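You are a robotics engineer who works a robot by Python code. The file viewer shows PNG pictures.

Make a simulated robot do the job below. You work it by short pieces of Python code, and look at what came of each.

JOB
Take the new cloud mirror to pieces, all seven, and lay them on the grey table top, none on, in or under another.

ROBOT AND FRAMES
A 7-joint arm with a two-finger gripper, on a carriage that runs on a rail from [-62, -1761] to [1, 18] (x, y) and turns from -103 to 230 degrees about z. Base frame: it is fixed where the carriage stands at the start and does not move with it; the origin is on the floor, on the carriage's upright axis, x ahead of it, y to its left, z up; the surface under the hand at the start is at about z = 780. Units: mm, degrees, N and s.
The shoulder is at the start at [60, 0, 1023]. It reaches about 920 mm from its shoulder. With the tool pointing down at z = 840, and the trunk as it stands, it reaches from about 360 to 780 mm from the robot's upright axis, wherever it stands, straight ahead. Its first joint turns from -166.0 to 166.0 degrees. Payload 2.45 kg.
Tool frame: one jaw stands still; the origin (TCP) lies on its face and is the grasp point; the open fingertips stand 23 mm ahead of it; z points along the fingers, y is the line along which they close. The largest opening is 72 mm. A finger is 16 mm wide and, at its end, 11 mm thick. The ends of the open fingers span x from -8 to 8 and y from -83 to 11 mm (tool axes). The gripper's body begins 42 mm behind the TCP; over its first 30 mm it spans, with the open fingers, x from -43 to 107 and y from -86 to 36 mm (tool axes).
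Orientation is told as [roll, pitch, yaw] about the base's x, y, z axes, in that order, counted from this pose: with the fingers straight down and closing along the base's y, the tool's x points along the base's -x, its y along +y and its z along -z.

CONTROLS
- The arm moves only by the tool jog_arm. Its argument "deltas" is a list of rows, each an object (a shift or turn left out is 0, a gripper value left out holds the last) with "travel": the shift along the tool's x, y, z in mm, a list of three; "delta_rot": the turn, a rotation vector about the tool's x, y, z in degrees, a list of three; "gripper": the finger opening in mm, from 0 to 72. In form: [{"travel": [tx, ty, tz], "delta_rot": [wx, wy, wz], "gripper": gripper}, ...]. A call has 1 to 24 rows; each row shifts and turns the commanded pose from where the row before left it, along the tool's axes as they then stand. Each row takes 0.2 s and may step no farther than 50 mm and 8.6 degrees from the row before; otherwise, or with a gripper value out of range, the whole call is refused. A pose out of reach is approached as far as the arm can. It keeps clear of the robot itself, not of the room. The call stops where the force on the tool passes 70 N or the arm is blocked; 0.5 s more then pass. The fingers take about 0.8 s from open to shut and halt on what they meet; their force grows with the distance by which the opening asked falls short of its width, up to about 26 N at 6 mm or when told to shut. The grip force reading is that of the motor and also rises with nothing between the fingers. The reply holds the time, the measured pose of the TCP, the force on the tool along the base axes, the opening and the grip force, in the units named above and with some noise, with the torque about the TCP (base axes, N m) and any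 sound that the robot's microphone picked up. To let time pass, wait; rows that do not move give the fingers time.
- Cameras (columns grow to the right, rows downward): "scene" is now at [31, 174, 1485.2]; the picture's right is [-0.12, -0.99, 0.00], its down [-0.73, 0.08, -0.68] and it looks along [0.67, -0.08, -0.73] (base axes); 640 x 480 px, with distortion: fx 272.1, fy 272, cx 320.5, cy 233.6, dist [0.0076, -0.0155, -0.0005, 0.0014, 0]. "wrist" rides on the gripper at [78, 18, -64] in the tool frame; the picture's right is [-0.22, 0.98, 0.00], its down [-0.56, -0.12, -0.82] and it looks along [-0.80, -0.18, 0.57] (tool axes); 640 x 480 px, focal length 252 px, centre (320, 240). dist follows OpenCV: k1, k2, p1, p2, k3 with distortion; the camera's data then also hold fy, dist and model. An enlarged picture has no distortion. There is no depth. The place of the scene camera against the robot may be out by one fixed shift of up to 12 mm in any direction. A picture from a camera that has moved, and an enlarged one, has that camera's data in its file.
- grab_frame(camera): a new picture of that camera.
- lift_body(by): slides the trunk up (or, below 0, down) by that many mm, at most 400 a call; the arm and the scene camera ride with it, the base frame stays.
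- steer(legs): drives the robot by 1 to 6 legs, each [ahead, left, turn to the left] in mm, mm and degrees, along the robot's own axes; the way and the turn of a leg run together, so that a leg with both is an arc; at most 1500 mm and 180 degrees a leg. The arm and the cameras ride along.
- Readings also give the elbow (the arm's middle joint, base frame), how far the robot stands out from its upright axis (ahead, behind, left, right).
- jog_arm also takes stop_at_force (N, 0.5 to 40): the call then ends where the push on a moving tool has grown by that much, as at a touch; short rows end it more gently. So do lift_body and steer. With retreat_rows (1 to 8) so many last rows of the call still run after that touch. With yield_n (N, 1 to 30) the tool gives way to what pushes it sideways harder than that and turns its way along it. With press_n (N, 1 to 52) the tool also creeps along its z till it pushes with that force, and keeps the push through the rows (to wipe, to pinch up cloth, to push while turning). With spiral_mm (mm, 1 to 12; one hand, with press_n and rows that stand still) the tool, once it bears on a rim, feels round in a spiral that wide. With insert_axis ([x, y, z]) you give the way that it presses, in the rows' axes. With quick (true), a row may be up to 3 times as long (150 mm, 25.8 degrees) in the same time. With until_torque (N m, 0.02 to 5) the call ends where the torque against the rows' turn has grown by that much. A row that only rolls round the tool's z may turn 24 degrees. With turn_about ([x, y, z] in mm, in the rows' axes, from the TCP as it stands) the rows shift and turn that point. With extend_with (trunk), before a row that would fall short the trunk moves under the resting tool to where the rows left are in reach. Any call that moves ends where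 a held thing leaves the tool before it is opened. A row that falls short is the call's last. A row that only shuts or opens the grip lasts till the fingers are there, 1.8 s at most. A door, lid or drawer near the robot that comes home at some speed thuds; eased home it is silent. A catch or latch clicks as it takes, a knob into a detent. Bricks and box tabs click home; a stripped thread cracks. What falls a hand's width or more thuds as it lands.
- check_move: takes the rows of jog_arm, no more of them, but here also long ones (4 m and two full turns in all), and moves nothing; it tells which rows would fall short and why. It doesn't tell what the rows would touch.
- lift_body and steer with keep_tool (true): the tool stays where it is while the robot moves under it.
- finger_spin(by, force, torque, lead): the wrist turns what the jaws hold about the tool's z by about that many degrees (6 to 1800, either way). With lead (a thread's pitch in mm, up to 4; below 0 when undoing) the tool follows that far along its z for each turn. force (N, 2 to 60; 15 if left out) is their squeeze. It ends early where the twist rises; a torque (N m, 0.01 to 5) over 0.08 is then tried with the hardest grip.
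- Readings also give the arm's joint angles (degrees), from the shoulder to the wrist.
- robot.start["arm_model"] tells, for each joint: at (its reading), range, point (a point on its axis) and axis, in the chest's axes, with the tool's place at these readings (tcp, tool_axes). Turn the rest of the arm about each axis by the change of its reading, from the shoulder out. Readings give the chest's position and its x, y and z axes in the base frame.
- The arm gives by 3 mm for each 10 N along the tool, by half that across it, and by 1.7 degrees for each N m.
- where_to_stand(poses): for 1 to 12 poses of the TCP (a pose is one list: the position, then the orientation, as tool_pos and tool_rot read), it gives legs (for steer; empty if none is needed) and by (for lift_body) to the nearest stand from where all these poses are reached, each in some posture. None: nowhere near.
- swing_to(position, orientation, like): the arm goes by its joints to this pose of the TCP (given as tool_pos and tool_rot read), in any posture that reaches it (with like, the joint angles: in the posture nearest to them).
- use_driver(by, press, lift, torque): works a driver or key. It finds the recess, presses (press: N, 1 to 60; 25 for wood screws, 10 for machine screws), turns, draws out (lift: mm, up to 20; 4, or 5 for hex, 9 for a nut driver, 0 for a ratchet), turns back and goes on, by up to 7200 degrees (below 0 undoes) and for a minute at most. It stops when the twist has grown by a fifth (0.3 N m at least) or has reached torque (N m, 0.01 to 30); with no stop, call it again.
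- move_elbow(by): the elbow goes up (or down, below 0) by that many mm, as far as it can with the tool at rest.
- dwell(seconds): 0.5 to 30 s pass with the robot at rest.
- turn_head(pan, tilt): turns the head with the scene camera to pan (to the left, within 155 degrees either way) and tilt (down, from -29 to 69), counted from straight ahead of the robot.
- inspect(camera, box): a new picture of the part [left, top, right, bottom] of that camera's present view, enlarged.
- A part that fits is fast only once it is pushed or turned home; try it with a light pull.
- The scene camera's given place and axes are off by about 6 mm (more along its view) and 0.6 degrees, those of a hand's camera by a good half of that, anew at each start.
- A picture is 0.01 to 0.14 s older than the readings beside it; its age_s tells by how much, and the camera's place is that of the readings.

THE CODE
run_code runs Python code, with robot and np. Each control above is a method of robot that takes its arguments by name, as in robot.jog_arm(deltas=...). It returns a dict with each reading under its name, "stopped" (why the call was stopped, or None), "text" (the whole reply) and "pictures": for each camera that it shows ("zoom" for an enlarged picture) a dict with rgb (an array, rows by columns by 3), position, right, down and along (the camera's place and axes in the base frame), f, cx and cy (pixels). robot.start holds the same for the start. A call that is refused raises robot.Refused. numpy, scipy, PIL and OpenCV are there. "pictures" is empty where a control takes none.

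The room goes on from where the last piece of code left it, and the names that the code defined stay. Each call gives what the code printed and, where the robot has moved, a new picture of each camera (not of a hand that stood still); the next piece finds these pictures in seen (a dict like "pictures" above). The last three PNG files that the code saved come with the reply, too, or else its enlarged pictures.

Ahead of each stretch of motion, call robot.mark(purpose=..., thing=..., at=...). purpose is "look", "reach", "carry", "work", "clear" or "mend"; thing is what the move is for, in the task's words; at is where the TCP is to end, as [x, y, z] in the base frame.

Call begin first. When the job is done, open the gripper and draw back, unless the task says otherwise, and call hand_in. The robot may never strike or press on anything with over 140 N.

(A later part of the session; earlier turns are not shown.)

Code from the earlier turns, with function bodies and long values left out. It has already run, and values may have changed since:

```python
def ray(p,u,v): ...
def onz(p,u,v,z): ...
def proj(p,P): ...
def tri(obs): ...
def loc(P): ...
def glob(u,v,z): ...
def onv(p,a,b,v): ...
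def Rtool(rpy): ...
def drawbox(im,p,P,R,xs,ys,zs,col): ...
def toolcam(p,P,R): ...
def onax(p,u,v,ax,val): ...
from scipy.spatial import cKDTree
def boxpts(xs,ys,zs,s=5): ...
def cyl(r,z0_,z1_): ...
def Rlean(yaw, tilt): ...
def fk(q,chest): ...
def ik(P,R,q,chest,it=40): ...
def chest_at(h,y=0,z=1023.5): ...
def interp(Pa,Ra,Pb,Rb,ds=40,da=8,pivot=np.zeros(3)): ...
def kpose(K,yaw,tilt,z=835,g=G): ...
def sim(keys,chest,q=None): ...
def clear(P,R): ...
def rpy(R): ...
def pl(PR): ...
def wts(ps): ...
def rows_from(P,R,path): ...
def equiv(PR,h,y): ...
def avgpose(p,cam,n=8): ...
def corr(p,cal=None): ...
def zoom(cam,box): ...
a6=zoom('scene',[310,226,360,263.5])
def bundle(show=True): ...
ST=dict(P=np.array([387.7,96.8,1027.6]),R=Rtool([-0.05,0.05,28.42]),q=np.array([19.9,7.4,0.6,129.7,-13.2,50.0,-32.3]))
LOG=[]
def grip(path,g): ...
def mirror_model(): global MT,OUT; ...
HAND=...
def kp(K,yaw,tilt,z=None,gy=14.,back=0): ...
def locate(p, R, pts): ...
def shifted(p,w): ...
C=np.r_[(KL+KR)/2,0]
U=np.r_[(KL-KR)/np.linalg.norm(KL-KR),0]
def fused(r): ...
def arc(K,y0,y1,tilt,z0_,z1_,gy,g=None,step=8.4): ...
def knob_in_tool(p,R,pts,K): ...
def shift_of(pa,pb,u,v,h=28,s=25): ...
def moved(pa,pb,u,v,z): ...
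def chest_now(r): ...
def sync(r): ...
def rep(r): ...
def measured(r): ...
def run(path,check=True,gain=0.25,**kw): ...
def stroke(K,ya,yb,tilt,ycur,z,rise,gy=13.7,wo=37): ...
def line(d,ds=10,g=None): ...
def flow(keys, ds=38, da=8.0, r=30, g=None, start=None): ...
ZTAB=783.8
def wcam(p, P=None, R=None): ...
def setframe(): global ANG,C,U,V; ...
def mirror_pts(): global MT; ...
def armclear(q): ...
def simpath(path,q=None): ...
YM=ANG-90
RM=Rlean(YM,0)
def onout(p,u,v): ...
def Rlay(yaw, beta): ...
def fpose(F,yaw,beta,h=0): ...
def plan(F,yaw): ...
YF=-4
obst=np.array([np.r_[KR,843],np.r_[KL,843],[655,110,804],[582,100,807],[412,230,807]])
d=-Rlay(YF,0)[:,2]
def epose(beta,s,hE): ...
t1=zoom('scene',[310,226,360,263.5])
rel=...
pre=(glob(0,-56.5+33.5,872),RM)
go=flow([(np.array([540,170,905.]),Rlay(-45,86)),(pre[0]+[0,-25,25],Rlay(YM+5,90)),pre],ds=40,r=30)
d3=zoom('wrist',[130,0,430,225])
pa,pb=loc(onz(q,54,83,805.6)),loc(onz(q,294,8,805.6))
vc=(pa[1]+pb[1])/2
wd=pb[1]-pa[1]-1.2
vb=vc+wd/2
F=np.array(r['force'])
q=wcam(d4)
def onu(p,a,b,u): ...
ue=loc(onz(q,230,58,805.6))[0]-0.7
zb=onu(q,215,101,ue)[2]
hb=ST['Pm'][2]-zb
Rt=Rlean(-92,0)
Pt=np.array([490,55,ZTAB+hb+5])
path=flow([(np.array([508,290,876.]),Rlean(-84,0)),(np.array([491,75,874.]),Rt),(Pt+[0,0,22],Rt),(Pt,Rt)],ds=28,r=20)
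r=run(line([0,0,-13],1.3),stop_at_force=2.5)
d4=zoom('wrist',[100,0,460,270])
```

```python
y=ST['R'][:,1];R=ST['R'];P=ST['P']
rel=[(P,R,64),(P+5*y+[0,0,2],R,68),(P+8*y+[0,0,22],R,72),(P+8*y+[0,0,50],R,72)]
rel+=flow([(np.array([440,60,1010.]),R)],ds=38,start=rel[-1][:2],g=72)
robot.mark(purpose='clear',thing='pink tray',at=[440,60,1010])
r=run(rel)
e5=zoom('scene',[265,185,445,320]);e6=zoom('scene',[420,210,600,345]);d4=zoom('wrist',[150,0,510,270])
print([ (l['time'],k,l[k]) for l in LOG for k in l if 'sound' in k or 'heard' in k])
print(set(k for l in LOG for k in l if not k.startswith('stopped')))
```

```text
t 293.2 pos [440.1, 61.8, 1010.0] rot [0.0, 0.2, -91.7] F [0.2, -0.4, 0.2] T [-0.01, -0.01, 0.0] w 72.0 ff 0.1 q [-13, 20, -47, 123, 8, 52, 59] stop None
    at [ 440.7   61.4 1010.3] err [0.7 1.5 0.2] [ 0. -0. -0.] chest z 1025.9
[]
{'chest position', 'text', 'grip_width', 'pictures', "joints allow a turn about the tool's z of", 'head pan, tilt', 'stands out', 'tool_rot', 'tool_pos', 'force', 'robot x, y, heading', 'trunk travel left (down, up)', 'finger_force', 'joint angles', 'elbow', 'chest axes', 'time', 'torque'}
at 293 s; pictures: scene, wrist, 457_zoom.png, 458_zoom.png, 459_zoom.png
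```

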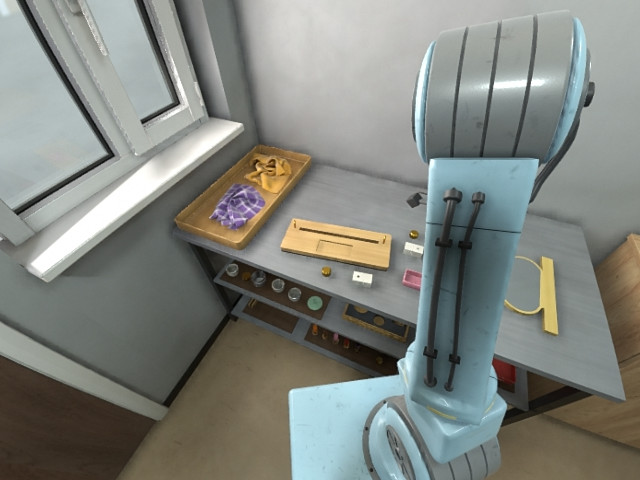

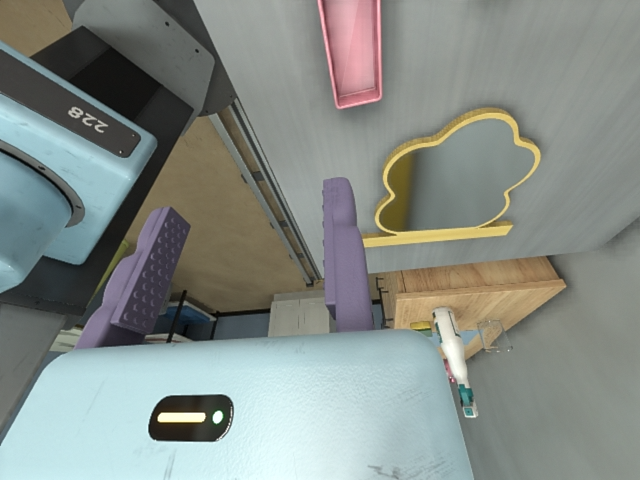

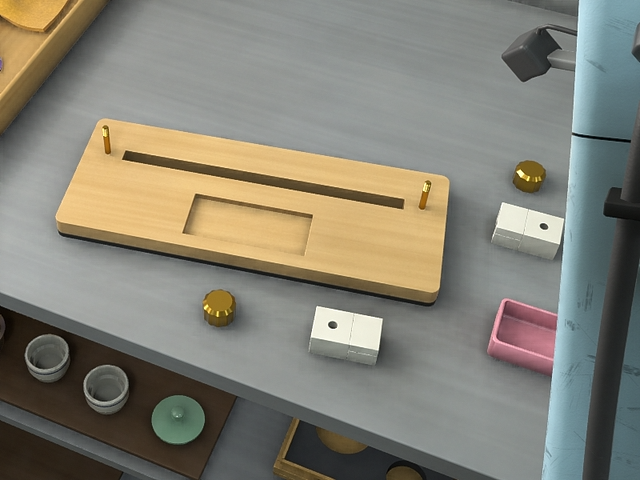

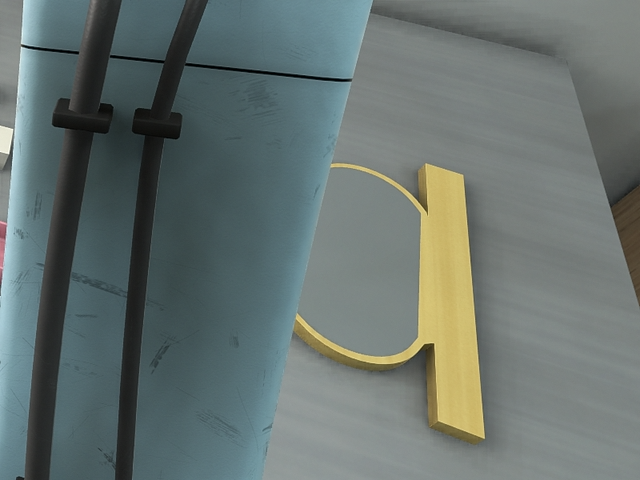

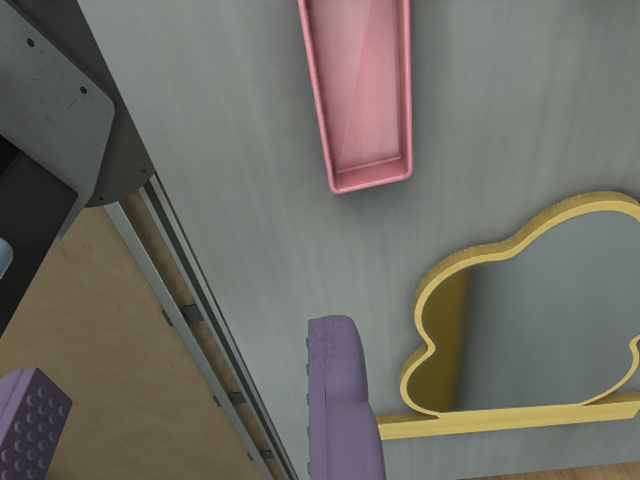

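Request:
hand_in()

```text
Handed in.
```

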